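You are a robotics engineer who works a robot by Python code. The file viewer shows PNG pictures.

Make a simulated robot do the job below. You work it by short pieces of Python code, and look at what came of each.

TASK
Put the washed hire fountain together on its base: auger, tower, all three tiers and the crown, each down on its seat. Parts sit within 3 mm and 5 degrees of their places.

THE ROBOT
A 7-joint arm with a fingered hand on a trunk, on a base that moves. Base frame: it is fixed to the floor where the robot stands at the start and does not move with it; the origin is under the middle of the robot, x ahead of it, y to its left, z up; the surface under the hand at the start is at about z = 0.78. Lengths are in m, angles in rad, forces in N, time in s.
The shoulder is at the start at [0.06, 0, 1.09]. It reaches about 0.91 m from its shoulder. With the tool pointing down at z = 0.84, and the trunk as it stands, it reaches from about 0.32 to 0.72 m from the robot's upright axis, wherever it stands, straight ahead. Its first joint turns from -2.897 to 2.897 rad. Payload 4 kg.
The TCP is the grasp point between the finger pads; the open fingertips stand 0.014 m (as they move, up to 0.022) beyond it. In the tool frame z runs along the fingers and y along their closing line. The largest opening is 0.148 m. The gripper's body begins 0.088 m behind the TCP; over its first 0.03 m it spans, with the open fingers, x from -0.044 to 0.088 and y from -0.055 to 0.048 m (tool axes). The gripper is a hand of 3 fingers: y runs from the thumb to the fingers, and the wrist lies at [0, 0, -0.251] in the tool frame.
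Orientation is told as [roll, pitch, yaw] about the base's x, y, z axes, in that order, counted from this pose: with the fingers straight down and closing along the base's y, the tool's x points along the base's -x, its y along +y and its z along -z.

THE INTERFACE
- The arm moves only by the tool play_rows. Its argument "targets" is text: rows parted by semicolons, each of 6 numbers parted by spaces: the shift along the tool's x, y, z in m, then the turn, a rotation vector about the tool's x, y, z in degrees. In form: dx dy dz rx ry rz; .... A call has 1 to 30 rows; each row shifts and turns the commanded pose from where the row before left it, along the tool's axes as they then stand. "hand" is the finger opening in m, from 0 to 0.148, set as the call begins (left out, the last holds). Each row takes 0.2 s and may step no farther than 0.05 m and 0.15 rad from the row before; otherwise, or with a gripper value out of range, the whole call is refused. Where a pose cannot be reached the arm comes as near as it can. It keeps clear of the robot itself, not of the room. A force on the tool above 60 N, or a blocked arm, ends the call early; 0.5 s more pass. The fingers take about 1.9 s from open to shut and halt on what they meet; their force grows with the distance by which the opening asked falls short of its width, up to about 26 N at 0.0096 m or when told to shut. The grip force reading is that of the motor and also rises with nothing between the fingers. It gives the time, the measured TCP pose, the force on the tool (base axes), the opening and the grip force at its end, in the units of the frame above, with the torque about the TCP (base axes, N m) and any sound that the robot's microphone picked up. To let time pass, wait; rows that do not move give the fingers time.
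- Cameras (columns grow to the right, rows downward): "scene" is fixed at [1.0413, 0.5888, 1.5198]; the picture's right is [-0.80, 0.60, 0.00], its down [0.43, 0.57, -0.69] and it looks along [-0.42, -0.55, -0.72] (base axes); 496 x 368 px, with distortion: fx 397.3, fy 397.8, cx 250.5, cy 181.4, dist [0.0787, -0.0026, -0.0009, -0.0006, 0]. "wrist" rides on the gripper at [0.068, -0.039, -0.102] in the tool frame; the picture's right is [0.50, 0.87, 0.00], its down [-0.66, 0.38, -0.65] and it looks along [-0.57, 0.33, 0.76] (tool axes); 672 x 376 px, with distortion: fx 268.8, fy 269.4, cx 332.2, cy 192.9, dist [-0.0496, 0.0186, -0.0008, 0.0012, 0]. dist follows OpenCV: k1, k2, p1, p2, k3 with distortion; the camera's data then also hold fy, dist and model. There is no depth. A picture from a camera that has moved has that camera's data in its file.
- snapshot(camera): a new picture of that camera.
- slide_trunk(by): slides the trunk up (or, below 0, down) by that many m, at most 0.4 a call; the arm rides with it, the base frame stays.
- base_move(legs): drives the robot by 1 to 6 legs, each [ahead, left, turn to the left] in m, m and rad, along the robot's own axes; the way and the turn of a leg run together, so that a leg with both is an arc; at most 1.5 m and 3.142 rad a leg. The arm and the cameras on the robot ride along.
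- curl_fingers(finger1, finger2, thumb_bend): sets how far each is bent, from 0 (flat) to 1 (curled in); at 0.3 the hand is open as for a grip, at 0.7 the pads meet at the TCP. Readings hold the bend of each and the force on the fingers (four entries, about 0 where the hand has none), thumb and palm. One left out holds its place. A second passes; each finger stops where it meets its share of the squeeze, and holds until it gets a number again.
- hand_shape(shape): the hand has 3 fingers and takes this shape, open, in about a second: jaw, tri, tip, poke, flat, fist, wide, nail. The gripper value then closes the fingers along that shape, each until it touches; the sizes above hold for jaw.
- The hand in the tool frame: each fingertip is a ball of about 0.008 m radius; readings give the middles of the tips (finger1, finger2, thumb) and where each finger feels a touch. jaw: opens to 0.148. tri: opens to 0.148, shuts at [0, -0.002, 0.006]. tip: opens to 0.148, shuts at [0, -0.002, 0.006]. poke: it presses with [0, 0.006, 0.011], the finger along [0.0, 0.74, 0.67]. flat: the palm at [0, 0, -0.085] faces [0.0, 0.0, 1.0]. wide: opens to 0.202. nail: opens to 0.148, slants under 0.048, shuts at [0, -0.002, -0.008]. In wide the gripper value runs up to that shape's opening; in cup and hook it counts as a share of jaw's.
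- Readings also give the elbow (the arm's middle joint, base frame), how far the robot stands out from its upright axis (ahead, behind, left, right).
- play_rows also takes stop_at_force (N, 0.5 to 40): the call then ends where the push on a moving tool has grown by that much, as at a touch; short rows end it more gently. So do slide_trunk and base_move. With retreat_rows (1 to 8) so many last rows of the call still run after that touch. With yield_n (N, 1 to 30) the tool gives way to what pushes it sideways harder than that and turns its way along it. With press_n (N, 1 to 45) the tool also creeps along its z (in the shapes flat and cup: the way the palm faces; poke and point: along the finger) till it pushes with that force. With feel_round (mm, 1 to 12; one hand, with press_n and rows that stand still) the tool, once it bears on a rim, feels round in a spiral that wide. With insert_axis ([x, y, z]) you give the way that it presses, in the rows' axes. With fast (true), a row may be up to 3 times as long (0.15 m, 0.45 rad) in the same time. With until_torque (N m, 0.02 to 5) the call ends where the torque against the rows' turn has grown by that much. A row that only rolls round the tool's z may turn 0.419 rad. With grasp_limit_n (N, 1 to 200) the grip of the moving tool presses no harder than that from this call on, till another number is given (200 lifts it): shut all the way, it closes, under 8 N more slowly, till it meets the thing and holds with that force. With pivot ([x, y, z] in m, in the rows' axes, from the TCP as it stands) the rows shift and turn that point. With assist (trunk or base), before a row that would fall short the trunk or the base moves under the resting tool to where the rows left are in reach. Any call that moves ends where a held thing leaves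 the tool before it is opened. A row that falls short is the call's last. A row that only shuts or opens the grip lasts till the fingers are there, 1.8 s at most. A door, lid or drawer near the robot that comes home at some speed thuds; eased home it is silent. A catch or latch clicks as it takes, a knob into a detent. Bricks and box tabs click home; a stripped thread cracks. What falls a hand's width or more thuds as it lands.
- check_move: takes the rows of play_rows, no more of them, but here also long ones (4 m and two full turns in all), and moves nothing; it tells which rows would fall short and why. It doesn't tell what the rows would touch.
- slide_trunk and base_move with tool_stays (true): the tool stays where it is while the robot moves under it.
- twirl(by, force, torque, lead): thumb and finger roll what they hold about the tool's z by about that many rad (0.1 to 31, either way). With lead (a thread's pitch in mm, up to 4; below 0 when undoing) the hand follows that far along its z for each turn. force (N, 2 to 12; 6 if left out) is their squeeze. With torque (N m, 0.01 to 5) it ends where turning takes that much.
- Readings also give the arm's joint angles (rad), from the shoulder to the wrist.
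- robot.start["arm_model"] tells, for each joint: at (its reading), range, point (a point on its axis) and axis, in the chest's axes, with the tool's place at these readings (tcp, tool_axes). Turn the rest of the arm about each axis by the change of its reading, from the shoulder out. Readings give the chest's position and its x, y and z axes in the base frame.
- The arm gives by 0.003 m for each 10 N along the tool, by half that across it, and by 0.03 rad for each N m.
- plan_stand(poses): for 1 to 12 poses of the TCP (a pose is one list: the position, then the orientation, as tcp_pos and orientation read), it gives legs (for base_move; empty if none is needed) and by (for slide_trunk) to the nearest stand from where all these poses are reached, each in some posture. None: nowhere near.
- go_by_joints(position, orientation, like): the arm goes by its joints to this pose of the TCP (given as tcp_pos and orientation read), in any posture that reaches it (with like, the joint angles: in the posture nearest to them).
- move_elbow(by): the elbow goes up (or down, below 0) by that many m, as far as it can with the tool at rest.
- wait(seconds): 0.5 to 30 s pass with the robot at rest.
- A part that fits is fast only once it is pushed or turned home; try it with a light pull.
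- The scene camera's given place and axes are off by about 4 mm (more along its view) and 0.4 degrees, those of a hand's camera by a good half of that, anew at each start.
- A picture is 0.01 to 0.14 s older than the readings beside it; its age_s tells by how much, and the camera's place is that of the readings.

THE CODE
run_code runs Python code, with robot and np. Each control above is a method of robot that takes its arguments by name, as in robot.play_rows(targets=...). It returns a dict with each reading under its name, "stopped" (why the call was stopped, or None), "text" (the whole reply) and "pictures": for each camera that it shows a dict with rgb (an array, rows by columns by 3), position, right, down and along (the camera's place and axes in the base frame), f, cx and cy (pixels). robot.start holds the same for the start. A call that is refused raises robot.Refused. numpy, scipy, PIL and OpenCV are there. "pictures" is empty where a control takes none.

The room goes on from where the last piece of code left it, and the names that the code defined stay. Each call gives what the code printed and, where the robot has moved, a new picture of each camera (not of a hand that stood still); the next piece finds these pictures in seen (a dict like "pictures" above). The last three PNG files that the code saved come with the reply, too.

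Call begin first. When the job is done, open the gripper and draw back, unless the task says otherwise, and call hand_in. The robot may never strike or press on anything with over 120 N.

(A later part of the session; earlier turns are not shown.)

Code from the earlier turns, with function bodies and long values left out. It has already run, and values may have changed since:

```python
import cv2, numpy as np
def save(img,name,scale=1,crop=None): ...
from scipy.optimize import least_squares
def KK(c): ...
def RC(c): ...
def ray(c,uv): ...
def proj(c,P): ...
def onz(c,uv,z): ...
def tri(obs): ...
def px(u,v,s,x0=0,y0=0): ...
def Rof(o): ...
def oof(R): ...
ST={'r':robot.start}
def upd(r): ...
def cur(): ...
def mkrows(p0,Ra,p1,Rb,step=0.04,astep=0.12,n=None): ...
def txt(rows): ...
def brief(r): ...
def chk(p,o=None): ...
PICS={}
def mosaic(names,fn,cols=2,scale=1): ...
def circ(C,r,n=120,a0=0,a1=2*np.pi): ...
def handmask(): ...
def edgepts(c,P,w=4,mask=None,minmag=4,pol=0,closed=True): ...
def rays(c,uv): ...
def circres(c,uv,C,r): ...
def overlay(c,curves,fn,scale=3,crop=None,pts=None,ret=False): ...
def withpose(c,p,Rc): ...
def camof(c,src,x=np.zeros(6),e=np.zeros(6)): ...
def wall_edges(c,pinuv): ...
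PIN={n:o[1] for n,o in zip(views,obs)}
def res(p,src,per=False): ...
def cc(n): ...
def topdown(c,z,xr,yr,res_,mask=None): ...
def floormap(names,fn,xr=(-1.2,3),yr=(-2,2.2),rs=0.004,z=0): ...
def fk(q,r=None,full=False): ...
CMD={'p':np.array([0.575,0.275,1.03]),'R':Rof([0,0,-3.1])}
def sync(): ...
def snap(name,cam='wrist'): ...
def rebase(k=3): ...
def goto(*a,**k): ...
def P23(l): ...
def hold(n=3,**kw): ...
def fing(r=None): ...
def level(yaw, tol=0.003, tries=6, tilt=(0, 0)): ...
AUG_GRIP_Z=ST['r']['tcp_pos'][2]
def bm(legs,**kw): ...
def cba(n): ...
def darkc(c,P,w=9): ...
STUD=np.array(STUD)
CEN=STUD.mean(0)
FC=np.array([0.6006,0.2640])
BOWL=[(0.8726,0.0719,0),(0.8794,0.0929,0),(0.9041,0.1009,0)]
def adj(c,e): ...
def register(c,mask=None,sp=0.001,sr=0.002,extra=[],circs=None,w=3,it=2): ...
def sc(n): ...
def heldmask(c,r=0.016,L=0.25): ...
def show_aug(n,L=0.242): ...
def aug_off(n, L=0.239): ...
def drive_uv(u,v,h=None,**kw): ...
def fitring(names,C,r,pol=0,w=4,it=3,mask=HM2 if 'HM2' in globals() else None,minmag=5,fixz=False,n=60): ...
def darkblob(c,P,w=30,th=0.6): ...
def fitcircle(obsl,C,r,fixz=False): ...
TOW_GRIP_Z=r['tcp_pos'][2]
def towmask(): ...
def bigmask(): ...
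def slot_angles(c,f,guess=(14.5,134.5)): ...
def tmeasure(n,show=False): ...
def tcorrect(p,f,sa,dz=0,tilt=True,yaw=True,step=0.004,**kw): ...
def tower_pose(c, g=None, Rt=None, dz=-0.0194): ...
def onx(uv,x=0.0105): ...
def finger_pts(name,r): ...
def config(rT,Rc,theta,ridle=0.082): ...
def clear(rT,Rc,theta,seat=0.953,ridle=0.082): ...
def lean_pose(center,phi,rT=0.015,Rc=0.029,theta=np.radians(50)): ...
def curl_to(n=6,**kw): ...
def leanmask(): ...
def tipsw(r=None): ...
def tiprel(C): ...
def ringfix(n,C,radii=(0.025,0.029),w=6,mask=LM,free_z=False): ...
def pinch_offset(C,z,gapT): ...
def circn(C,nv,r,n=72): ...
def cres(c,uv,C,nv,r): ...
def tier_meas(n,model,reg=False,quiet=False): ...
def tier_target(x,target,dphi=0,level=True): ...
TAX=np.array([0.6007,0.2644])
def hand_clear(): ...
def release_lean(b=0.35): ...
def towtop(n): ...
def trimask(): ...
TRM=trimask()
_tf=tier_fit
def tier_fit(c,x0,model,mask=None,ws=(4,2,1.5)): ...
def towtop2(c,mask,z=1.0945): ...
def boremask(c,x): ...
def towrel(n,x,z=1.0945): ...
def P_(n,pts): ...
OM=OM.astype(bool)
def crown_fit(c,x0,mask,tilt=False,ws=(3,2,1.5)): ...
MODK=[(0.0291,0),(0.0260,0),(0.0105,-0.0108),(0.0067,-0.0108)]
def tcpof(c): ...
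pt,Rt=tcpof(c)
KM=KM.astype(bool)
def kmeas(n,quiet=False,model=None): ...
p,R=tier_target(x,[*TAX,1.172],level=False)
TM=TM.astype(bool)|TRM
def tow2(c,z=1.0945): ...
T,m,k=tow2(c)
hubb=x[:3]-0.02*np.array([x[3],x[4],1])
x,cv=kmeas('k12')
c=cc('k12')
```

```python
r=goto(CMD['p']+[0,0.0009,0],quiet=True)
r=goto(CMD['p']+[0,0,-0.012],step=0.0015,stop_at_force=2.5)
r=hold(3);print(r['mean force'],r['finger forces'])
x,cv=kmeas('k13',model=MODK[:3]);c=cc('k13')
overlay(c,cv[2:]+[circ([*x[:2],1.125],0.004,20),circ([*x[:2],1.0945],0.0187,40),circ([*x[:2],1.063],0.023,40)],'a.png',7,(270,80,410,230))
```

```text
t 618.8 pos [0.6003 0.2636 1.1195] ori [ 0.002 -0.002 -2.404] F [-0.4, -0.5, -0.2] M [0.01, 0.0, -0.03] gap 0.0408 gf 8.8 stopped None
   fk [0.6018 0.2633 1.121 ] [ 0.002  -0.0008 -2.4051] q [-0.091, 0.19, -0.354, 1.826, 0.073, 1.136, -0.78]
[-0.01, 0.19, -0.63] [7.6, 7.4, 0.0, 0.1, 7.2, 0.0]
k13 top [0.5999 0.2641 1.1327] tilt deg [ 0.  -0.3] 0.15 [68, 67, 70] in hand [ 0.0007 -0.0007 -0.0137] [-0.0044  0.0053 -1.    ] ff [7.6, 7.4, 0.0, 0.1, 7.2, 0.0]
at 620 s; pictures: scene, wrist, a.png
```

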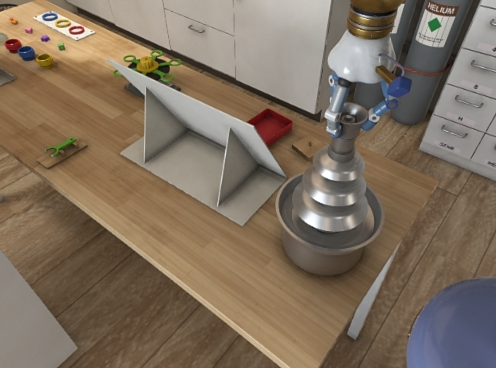

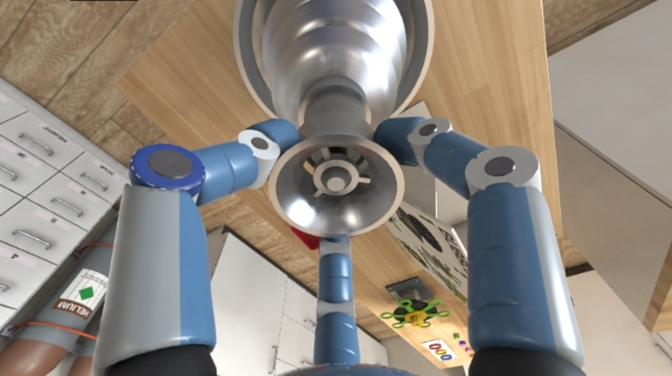

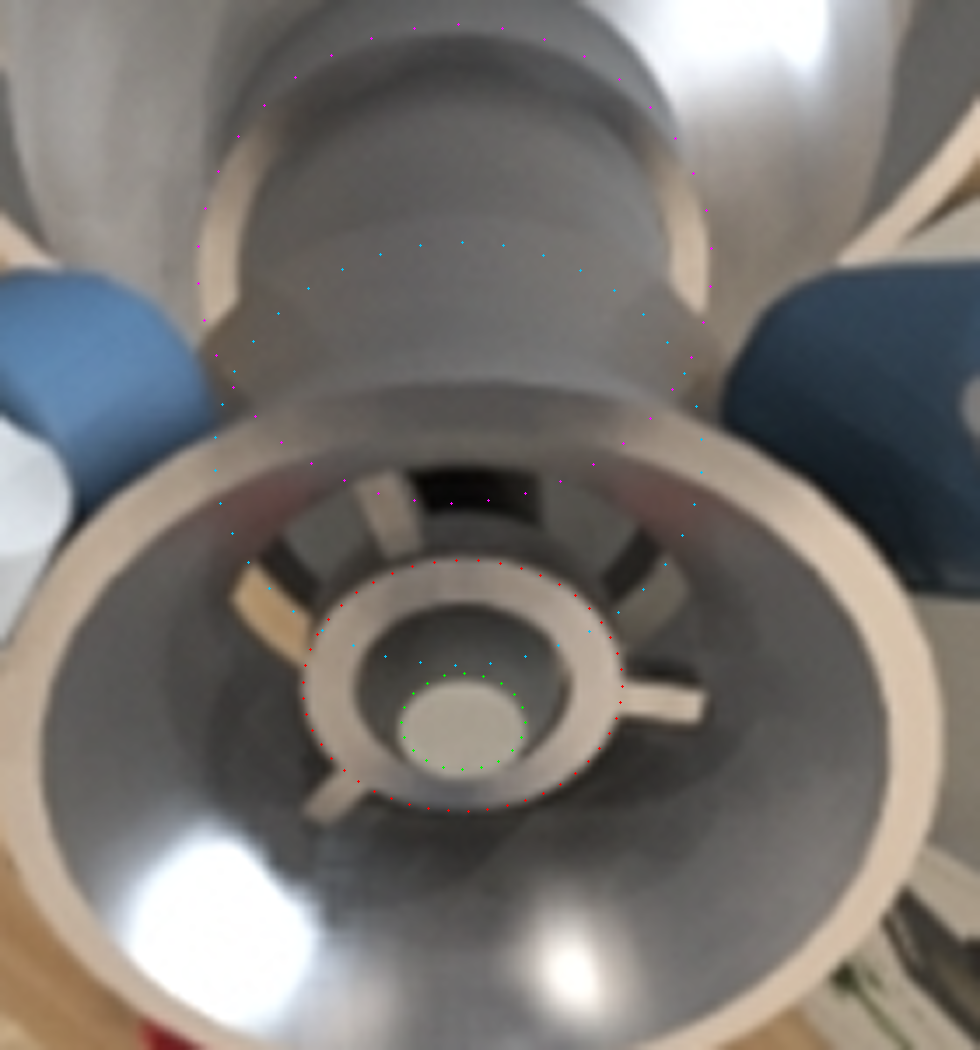

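```python
for i in range(5):
    r=goto(CMD['p']+[0,0,-0.009],step=0.0015,stop_at_force=2.5,quiet=True);st=r['stopped']
    r=hold(3);F=np.array(r['mean force']);print(i,r['tcp_pos'],F,r['finger forces'],r['moment'],bool(st))
    if st or F[2]>1.5:break
x,cv=kmeas('k14',model=MODK[:3]);c=cc('k14')
overlay(c,cv[2:]+[circ([*x[:2],1.125],0.004,20),circ([*x[:2],1.0945],0.015,40),circ([*x[:2],1.063],0.023,40)],'a.png',7,(270,90,410,240))
```

```text
0 [0.6009, 0.2638, 1.1106] [-0.18 -0.54 -0.64] [7.7, 7.2, 0.0, 0.0, 6.8, 0.0] [0.01, 0.02, -0.01] False
1 [0.6018, 0.2645, 1.101] [-1.47 -0.38 -0.25] [7.6, 7.5, 0.0, 0.0, 7.1, 0.0] [0.02, 0.02, 0.0] False
SYNC 
t 625.8 pos [0.6018 0.2627 1.0962] ori [ 0.002 -0.001 -2.404] F [-0.8, -0.2, 1.1] M [0.01, -0.01, 0.0] gap 0.0407 gf 8.8 stopped stopped in row 5: the force on the tool changed by as much as was asked; the commanded pose now lies on the row's line, as far along as the tool got
   fk [0.6018 0.2643 1.0964] [ 0.0007 -0.0001 -2.4057] q [-0.138, 0.222, -0.412, 1.869, 0.101, 1.07, -0.805]
2 [0.602, 0.2629, 1.0963] [-0.26 -0.37  0.71] [7.3, 7.6, 0.0, 0.0, 7.4, 0.0] [-0.03, 0.0, -0.01] True
k14 top [0.6015 0.2633 1.1109] tilt deg [0.1 0. ] 0.14 [68, 64, 53] in hand [ 0.0007 -0.0007 -0.0137] [-0.0002  0.0019 -1.    ] ff [7.3, 7.6, 0.0, 0.0, 7.4, 0.0]
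at 627 s; pictures: scene, wrist, a.png
```

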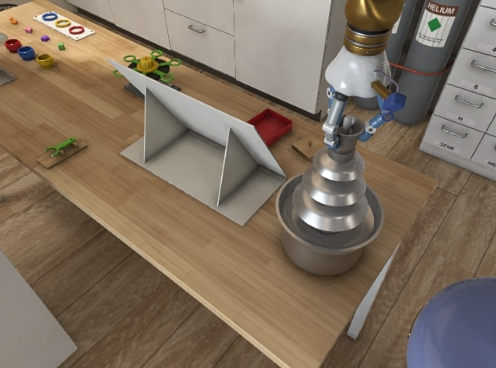

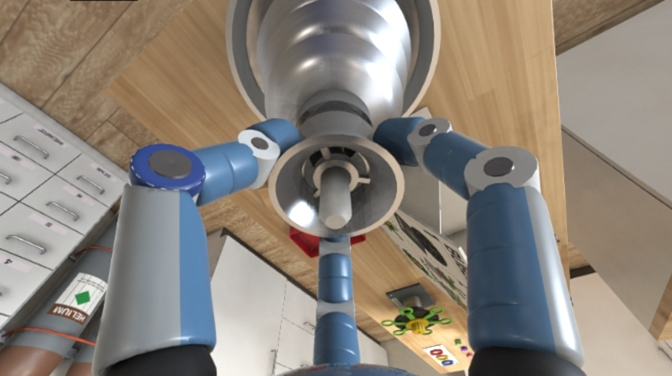

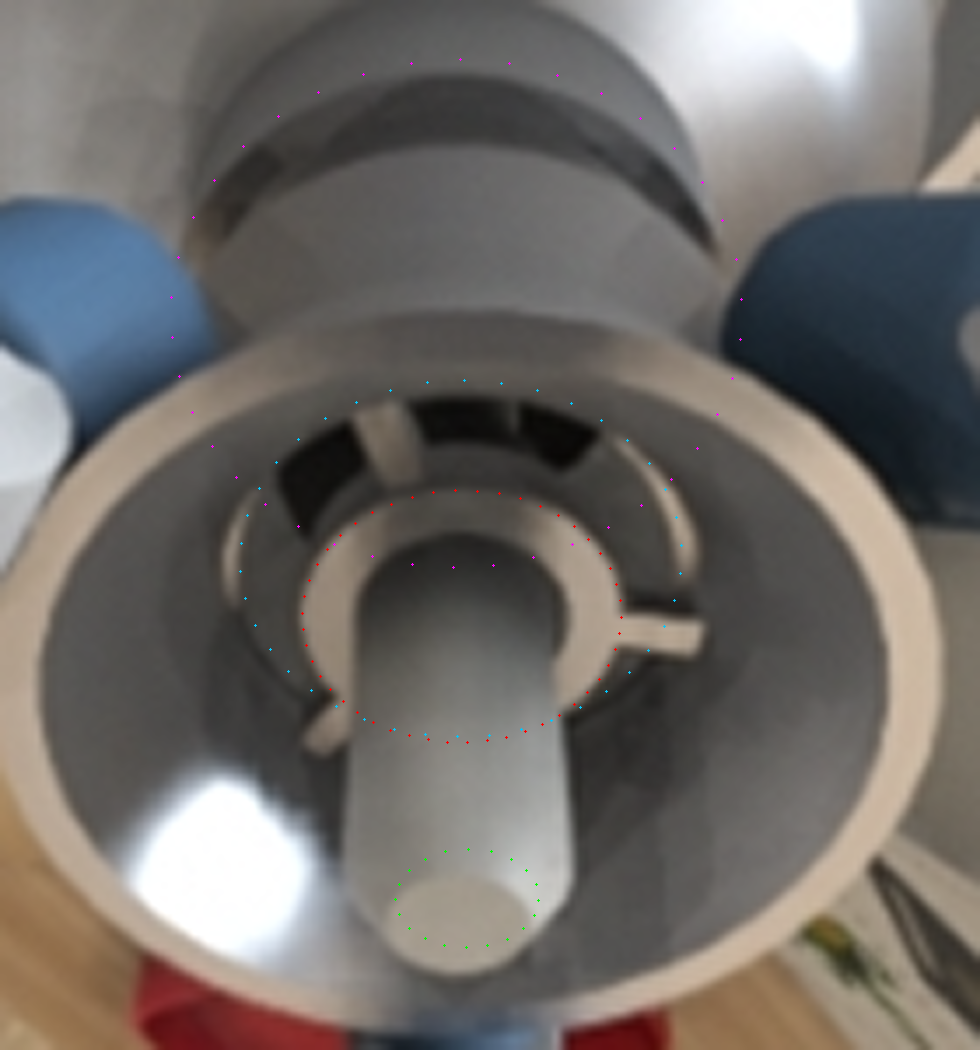

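```python
r=goto(CMD['p']+[0,0,-0.005],step=0.001,stop_at_force=4,quiet=True)
r=hold(3);print(r['tcp_pos'],r['mean force'],r['finger forces'])
x,cv=kmeas('k15',model=MODK[:2])
r=hold(4,hand=0.056);brief(r);print(r['finger forces'])
r=hold(4,hand=0.09);brief(r);print(r['finger forces'],r['fingertips'])
r=goto(CMD['p']+[0,0,0.045],step=0.006,stop_at_force=3)
if not r['stopped']:
    r=goto([*CMD['p'][:2],1.18],step=0.015)
snap('f0');c=cc('f0')
x,m,k,cv=_tf(c,[*TAX,1.110,0,0],MODK[:3],mask=None or OM,ws=(3,2,1.5));print(x,np.degrees(x[3:]),m,k)
overlay(c,cv,'a.png',5,(240,0,440,200))
```

```text
SYNC 
t 627.7 pos [0.602  0.2629 1.0962] ori [ 0.001 -0.002 -2.404] F [-0.4, 0.6, 1.6] M [0.02, -0.03, 0.01] gap 0.0408 gf 9.0 stopped stopped in row 3: the force on the tool changed by as much as was asked; the commanded pose now lies on the row's line, as far along as the tool got
   fk [0.6026 0.2646 1.0965] [ 0.0028 -0.0006 -2.404 ] q [-0.138, 0.22, -0.41, 1.871, 0.101, 1.068, -0.805]
[0.6019, 0.2628, 1.096] [-0.14, -0.18, 1.22] [7.4, 8.0, 0.0, 0.0, 7.9, 0.0]
k15 top [0.6014 0.2633 1.1108] tilt deg [0.  0.2] 0.1 [67, 66] in hand [ 0.0007 -0.0007 -0.014 ] [ 0.0024  0.0001 -1.    ] ff [7.4, 8.0, 0.0, 0.0, 7.9, 0.0]
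t 630.1 pos [0.6012 0.2633 1.0963] ori [ 0.003  0.    -2.404] F [0.1, -0.3, -0.5] M [0.0, 0.03, 0.05] gap 0.0547 gf 0.1 stopped None
[0.0, 0.1, 0.0, 0.1, 0.0, 0.0]
t 631.7 pos [0.6012 0.2633 1.0963] ori [ 0.003  0.    -2.404] F [0.5, 0.0, -0.7] M [-0.05, 0.01, 0.0] gap 0.0896 gf 0.0 stopped None
[0.0, 0.0, 0.0, 0.1, 0.0, 0.0] [[0.045, 0.027, 0.0065], [-0.0451, 0.0267, 0.0059], [0.0005, -0.0512, 0.0055]]
t 633.9 pos [0.6026 0.2639 1.1424] ori [ 0.003  0.    -2.404] F [0.0, 0.1, 0.0] M [0.01, -0.02, -0.01] gap 0.0897 gf 0.1 stopped None
   fk [0.603  0.2649 1.1424] [ 0.0016 -0.0022 -2.405 ] q [-0.145, 0.173, -0.41, 1.78, 0.073, 1.201, -0.778]
t 634.8 pos [0.6028 0.2625 1.1786] ori [ 0.003  0.    -2.404] F [0.1, 0.2, -1.0] M [0.01, 0.02, -0.01] gap 0.0897 gf 0.2 stopped None
   fk [0.6034 0.2635 1.1787] [ 0.0012 -0.0008 -2.4051] q [-0.143, 0.154, -0.407, 1.688, 0.063, 1.311, -0.768]
[ 0.6015  0.2637  1.1098 -0.0003 -0.0101] [-0.0149 -0.5807] 0.1265430917112093 [68, 72, 60]
at 635 s; pictures: scene, wrist, a.png
```

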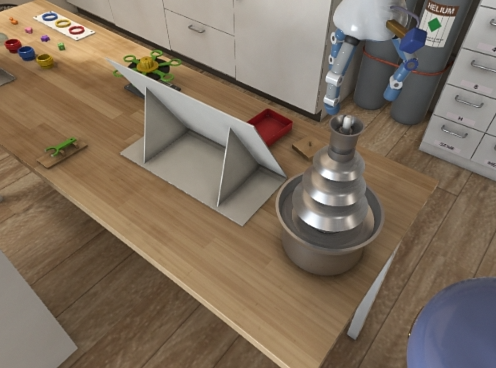

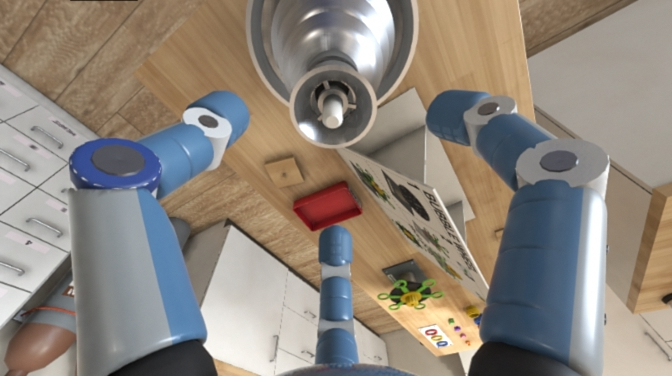

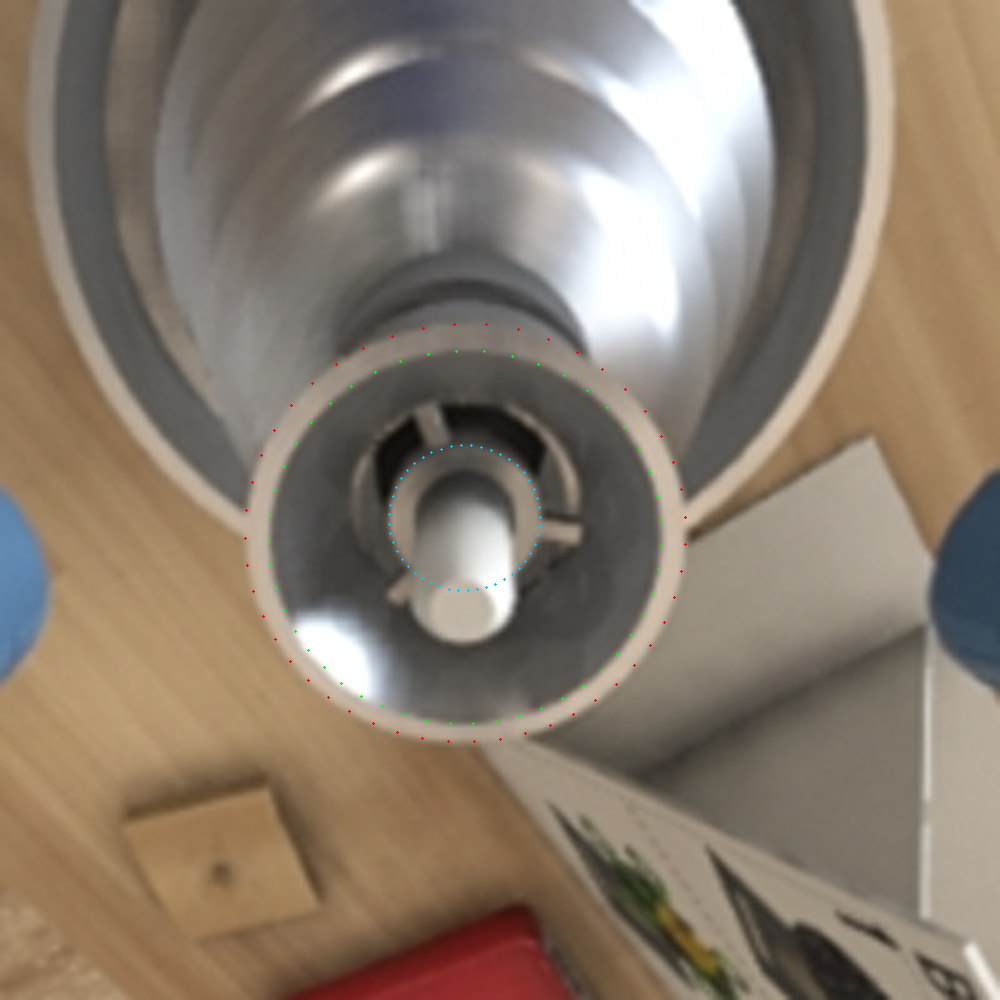

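```python
for n,c in PICS.items():
    print(n,c['r'].get('clock'),np.round(c['tcp'],3),c['r'].get('finger_gap'),end=' | ')
print()
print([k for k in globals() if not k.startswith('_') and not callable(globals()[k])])
```

```text
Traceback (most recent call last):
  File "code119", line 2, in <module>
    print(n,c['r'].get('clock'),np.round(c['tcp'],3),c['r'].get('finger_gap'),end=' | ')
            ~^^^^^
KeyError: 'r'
at 635 s; pictures: none, as the robot has not moved
```

```python
for n,c in PICS.items():
    rr=c.get('r',{})
    print(n,rr.get('clock'),np.round(c['tcp'],3) if 'tcp' in c else None,rr.get('finger_gap'),c['rgb'].shape[1],end=' | ')
print()
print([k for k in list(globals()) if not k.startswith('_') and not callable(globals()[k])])
```

```text
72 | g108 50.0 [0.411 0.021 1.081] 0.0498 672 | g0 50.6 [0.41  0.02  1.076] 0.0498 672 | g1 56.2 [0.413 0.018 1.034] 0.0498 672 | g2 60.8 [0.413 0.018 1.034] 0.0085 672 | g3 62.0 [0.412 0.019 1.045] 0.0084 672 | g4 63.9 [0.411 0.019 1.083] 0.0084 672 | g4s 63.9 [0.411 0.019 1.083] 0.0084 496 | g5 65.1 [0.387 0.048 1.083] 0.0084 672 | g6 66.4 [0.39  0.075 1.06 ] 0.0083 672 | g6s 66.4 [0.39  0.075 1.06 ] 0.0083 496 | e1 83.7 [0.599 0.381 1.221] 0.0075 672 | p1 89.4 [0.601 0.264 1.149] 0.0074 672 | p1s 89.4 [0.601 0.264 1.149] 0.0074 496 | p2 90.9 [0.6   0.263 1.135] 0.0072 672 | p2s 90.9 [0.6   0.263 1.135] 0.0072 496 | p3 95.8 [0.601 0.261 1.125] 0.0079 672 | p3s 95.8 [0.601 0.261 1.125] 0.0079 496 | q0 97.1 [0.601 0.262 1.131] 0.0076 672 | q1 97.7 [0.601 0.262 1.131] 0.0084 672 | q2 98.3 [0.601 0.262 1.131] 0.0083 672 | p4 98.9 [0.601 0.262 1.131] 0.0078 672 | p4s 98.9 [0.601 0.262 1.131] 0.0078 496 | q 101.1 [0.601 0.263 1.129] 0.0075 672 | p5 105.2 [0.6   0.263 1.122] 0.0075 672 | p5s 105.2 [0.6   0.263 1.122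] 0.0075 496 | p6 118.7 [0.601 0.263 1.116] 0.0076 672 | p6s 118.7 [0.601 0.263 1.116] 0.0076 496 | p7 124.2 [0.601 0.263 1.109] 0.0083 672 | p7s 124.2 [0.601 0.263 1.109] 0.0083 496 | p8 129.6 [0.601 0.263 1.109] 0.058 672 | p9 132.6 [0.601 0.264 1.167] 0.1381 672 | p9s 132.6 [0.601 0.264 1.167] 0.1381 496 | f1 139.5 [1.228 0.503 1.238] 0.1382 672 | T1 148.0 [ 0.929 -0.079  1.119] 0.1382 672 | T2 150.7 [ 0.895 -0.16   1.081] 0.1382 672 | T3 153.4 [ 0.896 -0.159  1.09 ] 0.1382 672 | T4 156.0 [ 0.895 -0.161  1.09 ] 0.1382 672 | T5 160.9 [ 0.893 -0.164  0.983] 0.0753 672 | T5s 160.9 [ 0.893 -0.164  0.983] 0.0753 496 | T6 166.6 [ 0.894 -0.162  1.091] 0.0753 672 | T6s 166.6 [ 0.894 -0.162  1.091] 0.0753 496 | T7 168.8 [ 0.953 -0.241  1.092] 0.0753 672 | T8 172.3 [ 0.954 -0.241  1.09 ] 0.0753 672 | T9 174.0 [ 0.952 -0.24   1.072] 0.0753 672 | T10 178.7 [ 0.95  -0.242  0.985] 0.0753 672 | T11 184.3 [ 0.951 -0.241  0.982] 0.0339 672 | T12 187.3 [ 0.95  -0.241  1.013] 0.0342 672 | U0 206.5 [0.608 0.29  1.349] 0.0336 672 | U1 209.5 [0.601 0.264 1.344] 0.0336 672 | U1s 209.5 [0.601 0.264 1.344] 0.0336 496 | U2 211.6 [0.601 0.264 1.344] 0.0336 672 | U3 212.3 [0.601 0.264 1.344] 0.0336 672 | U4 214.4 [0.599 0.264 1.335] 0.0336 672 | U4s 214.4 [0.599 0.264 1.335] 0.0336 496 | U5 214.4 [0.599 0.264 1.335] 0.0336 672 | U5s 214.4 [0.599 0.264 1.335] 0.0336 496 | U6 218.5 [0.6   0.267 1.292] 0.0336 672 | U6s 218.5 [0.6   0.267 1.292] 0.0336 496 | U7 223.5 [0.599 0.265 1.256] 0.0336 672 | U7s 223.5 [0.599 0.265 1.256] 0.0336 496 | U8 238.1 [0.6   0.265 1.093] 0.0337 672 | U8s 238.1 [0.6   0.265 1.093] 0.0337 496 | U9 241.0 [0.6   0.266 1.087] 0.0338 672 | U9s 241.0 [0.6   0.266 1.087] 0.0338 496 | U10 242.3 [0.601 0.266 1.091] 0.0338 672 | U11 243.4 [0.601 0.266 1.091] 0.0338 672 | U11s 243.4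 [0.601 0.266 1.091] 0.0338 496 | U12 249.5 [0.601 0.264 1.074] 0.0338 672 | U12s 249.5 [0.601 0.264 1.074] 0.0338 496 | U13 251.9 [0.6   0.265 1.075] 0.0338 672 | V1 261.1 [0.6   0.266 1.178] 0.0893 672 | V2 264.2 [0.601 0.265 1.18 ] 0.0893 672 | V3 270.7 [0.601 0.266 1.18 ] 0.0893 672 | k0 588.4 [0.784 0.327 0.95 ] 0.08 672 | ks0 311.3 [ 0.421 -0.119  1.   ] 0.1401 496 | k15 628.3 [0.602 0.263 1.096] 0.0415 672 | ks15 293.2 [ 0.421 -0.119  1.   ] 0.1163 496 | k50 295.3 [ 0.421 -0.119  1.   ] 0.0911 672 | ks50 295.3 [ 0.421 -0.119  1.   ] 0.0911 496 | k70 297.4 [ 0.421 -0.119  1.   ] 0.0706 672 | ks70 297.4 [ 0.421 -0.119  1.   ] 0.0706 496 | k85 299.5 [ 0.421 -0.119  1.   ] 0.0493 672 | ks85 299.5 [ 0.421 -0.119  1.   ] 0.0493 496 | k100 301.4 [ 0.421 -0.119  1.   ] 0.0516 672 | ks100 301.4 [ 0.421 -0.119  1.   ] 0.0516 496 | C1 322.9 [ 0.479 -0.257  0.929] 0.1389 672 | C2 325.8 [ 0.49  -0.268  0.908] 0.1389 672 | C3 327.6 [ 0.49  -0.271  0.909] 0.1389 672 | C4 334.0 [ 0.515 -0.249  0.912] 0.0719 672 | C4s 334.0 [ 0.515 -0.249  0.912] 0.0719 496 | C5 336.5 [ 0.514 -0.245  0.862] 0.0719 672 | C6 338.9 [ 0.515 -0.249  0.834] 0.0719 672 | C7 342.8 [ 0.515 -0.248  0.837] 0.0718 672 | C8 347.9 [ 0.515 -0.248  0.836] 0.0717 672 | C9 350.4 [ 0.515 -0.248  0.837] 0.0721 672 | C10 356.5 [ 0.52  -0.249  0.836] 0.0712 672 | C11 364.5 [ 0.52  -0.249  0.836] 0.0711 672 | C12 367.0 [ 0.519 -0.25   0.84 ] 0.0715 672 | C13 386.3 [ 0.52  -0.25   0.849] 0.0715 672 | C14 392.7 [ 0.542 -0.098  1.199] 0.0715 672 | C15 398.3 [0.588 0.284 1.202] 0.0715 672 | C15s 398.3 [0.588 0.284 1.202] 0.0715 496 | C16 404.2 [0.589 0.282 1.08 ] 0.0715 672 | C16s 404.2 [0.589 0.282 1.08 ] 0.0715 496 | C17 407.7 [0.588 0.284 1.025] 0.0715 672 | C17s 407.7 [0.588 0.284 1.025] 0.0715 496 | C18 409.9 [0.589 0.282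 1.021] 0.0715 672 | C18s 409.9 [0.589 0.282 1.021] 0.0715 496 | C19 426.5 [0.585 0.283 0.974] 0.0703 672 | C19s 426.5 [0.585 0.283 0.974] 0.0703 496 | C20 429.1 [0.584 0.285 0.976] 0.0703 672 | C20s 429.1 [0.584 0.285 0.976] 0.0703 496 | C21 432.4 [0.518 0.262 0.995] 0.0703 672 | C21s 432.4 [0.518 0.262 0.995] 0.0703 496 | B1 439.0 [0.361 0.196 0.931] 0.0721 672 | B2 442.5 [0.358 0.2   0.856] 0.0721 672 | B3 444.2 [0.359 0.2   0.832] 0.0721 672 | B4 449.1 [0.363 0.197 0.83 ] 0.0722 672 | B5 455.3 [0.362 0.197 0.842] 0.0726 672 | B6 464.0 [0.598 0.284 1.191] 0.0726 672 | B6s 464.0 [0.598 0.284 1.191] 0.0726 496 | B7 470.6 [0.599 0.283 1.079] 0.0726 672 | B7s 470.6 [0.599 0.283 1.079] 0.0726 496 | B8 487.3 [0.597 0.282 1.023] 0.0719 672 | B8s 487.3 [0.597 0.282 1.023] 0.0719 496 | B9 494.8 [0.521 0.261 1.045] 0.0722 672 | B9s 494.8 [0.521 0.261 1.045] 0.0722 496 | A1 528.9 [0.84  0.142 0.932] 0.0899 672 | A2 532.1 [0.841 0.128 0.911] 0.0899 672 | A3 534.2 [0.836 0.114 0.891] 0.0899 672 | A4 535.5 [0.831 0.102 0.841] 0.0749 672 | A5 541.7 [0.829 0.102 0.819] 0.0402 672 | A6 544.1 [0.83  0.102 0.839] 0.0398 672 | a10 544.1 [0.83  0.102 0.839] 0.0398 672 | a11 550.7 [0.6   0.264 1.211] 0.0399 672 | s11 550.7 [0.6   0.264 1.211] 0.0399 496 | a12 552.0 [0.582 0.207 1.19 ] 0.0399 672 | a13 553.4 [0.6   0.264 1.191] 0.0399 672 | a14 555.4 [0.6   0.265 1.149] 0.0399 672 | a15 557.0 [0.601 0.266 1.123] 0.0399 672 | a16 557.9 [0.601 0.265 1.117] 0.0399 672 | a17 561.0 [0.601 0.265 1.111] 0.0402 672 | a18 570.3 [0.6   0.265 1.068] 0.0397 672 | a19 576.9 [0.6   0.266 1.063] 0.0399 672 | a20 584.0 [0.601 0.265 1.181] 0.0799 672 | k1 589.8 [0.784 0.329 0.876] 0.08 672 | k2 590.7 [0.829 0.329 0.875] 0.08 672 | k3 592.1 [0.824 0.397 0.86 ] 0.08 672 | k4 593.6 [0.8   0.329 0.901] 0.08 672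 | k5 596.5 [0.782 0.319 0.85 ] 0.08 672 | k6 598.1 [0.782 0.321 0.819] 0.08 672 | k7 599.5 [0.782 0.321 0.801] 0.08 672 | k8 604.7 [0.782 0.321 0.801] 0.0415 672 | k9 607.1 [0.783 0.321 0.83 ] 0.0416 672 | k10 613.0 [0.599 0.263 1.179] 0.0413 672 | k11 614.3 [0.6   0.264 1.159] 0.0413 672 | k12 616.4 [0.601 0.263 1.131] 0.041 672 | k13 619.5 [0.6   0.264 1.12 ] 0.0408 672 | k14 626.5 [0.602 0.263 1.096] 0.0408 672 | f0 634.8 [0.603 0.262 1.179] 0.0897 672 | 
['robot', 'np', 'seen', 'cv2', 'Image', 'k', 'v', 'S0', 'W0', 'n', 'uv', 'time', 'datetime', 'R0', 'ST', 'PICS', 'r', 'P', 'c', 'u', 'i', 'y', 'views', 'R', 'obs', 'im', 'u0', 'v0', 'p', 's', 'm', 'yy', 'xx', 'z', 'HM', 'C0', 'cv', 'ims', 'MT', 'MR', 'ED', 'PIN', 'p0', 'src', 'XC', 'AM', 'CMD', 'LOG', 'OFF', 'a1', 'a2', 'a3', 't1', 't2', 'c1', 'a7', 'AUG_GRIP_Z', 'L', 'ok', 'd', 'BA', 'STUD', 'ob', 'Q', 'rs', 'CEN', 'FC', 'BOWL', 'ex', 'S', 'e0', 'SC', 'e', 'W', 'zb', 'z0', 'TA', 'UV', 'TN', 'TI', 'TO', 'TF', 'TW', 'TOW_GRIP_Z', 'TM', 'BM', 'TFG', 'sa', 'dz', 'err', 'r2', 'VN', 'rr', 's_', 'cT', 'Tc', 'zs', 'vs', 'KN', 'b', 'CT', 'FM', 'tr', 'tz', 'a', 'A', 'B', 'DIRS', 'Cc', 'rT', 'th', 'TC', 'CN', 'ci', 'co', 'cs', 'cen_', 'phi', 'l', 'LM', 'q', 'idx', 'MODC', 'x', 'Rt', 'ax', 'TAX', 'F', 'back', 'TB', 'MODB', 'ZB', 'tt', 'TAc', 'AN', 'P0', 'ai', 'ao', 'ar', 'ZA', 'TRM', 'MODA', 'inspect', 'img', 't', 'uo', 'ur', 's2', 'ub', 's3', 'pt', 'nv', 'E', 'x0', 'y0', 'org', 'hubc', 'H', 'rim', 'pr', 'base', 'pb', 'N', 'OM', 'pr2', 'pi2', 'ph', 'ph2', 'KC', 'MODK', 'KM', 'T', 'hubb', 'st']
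at 635 s; pictures: none, as the robot has not moved
```

```python
print('PIN',PIN,'AUG_GRIP_Z',AUG_GRIP_Z,'BOWL',BOWL,'STUD',STUD,'TOW_GRIP_Z',TOW_GRIP_Z,'CEN',CEN)
print(list(PICS)[:40])
for n in ['p3','p4','p5','p6','p7','p8']:
    rr=PICS[n]['r'];print(n,rr['tcp_pos'],rr['orientation'],rr['force'],rr.get('mean force'),rr['stopped'])
ims=[]
for n in ['p1s','p3s','p5s','p7s','p9s','U12s']:
    ims.append(overlay(sc(n),[],None,4,(270,100,400,280),ret=True))
mosaic(ims,'a.png',cols=3)
ims=[]
for n in ['p3','p7','p9','V1']:
    ims.append(overlay(cc(n),[],None,4,(240,0,440,150),ret=True))
mosaic(ims,'b.png',cols=2)
mosaic(['g4s','g6s'],'c.png',scale=2)
```

```text
PIN {'w0': array([336.9511, 187.8986]), 'w1': array([315.3483,  99.1409]), 'w2': array([323.2981, 130.4637]), 'cal0': array([302.9615,  68.7006]), 'cal1': array([315.531 ,  47.6448]), 'cal2': array([310.5324,  91.1641]), 'cal3': array([329.0946, 103.2623]), 'cal4': array([354.4689,  97.0632]), 'cal5': array([365.8431,  77.9254]), 'cal6': array([360.5695,  55.0485])} AUG_GRIP_Z 1.0341 BOWL [(0.8726, 0.0719, 0), (0.8794, 0.0929, 0), (0.9041, 0.1009, 0)] STUD [[0.5753 0.2899 0.8719]
 [0.5911 0.229  0.8734]
 [0.6355 0.273  0.8748]] TOW_GRIP_Z 0.9818 CEN [0.6006 0.264  0.8734]
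['w0', 's0', 'w1', 'w2', 'cal0', 'cal1', 'cal2', 'cal3', 'cal4', 'cal5', 'cal6', 'a1', 'a2', 'a3', 'a4', 'a5', 'a6', 'a7', 'c1', 't1', 't2', 'h50', 'h12', 'h12s', 'g113', 'g112', 'g110', 'g108', 'g0', 'g1', 'g2', 'g3', 'g4', 'g4s', 'g5', 'g6', 'g6s', 'e1', 'p1', 'p1s']
p3 [0.6012, 0.2613, 1.1247] [0.003, -0.002, -1.17] [0.4, -0.2, 1.7] [-0.19, -0.26, 0.8] None
p4 [0.6013, 0.2619, 1.1313] [0.003, -0.001, -1.17] [0.0, 1.0, 0.4] [0.03, -0.04, -0.45] None
p5 [0.6005, 0.2628, 1.1218] [0.003, -0.002, -1.17] [0.3, 0.3, 1.7] [0.23, -0.02, 1.13] None
p6 [0.6009, 0.2633, 1.1163] [0.004, 0.005, -2.108] [-0.2, 0.2, 0.4] [-0.21, 0.12, -0.3] None
p7 [0.6011, 0.2628, 1.1086] [0.004, 0.005, -2.108] [-0.2, 0.0, 3.6] [-0.05, 0.16, 2.73] None
p8 [0.6011, 0.2628, 1.1091] [0.004, 0.005, -2.108] [0.4, 0.1, -0.2] [0.21, -0.23, 0.01] None
at 635 s; pictures: a.png, b.png, c.png
```

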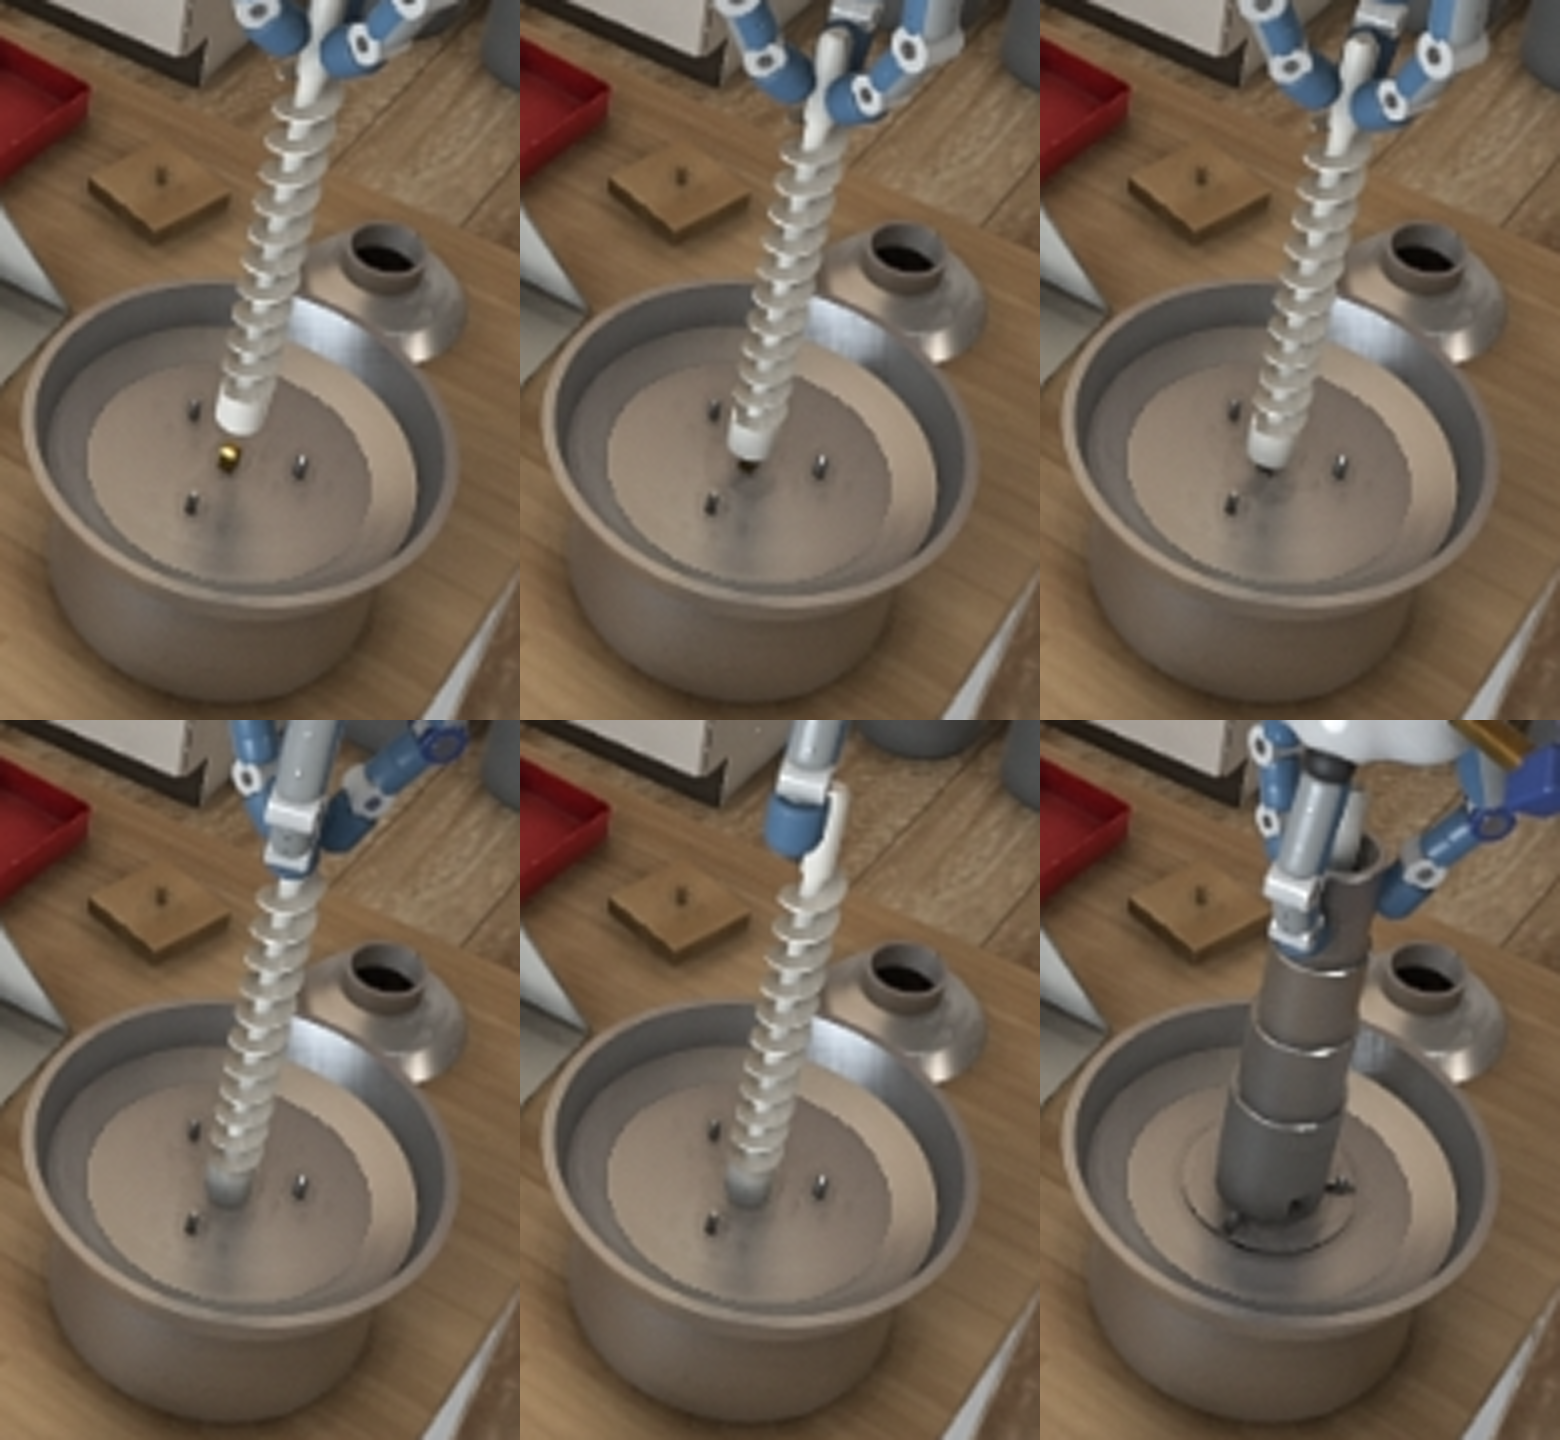

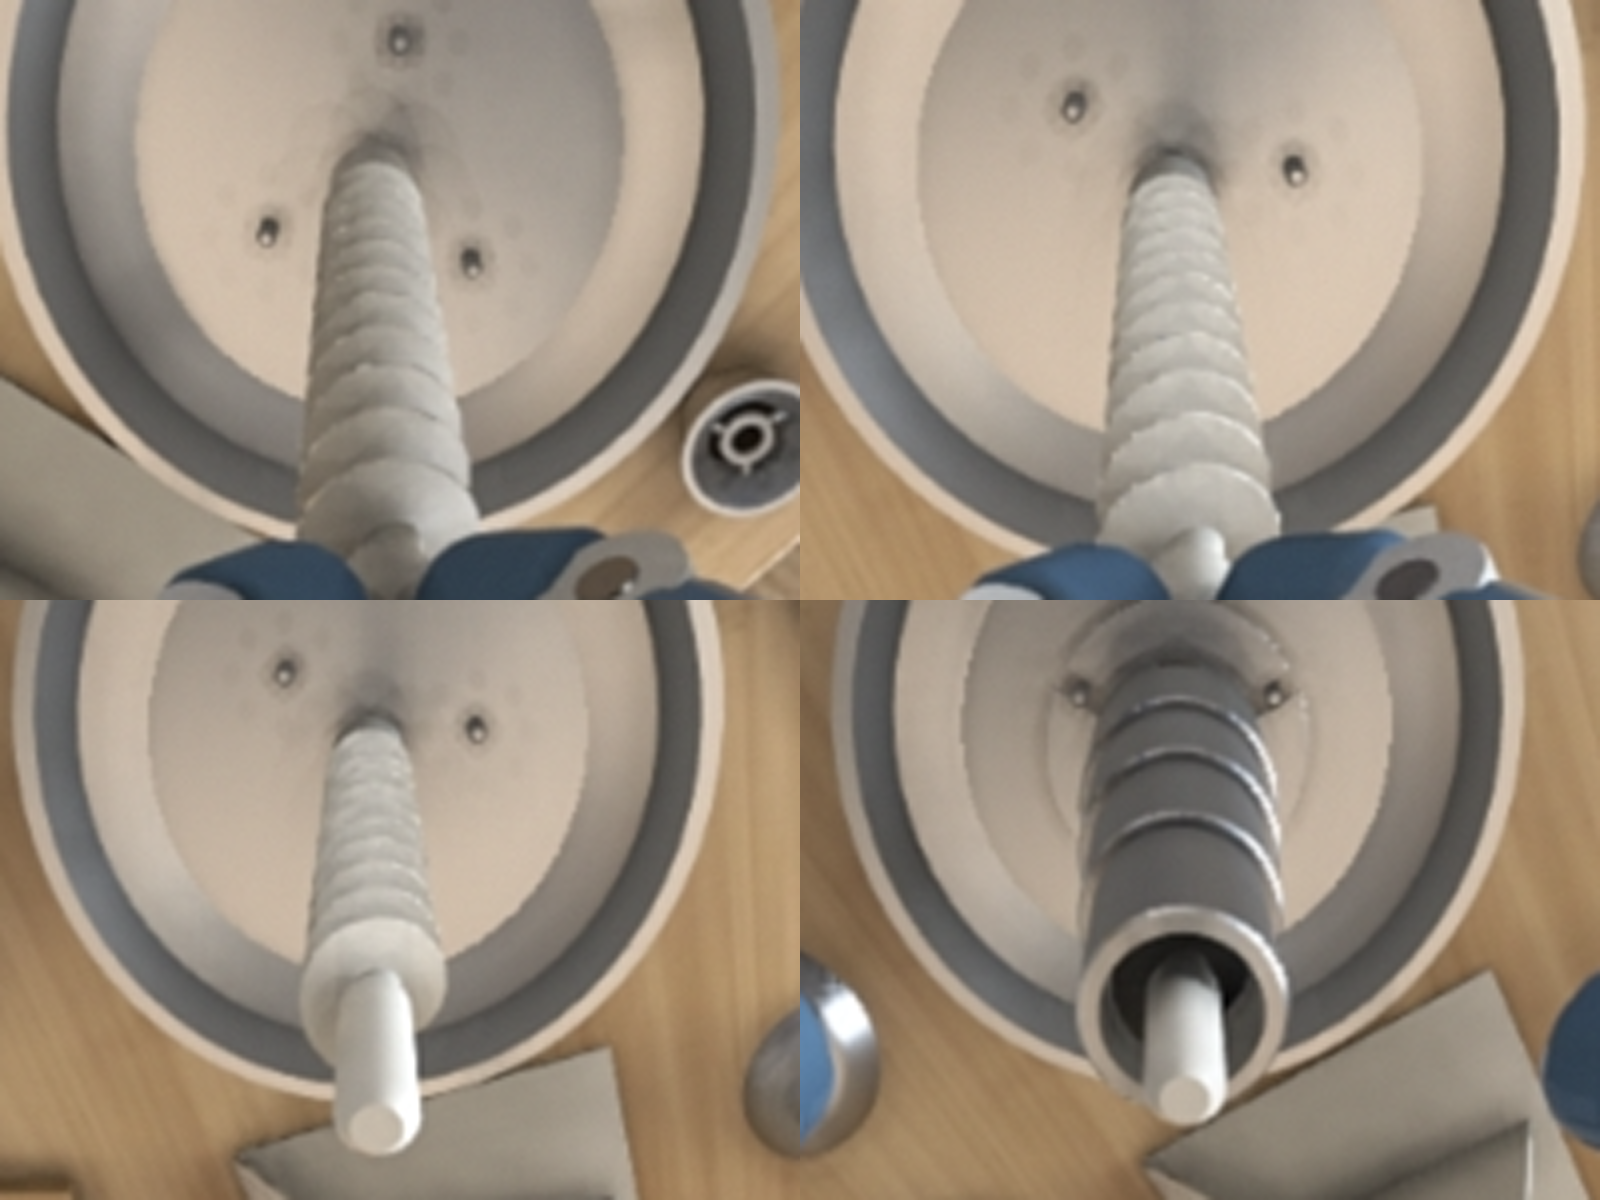

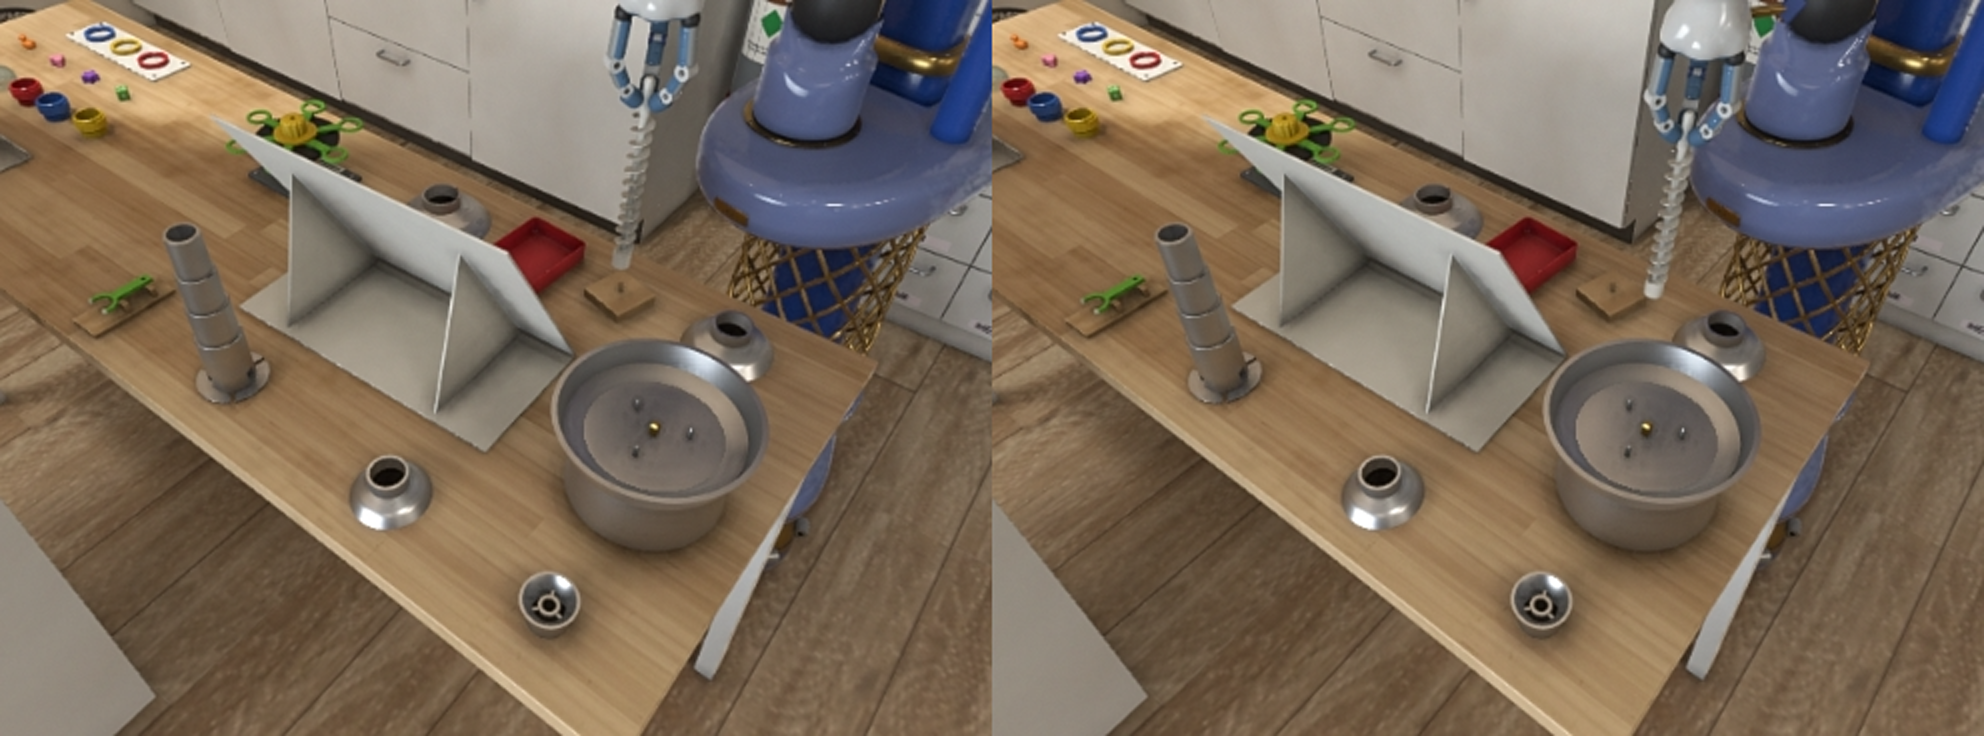

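```python
r=goto([*CMD['p'][:2],1.21],step=0.02,quiet=True)
r=goto([0.79,0.36,1.21],[0,0,-2.85],step=0.03,quiet=True)
r=goto([0.79,0.36,1.10],step=0.03,hand=0.148,grasp_limit_n=200)
snap('f2');c=cc('f2')
CUR=[circ([*TAX,1.110],0.0291,40),circ([*TAX,1.063],0.023,40),circ([*TAX,1.063-0.0385],0.0467,60),circ([*TAX,1.017-0.043],0.0588,60),circ([*TAX,0.970-0.0495],0.0737,80),circ([*FC,0.905],0.107,100)]
q=proj(c,np.array([[*TAX,1.0]]))[0];print(q)
overlay(c,CUR,'a.png',4,(q[0]-120,q[1]-130,q[0]+120,q[1]+130))
snap('f2s','scene')
A=PICS['s0']['rgb'];B=PICS['f2s']['rgb']
mosaic([A,B],'b.png',scale=2)
```

```text
t 638.9 pos [0.7906 0.3617 1.0994] ori [-0.002  0.001 -2.843] F [-0.1, -0.7, 0.4] M [0.02, -0.04, 0.01] gap 0.1478 gf 0.1 stopped None
   fk [0.7921 0.3625 1.0999] [-0.0012  0.002  -2.8417] q [-0.445, 0.096, -0.122, 2.0, 0.016, 1.047, 0.26]
[274.0056 254.5731]
at 639 s; pictures: scene, wrist, a.png, b.png
```

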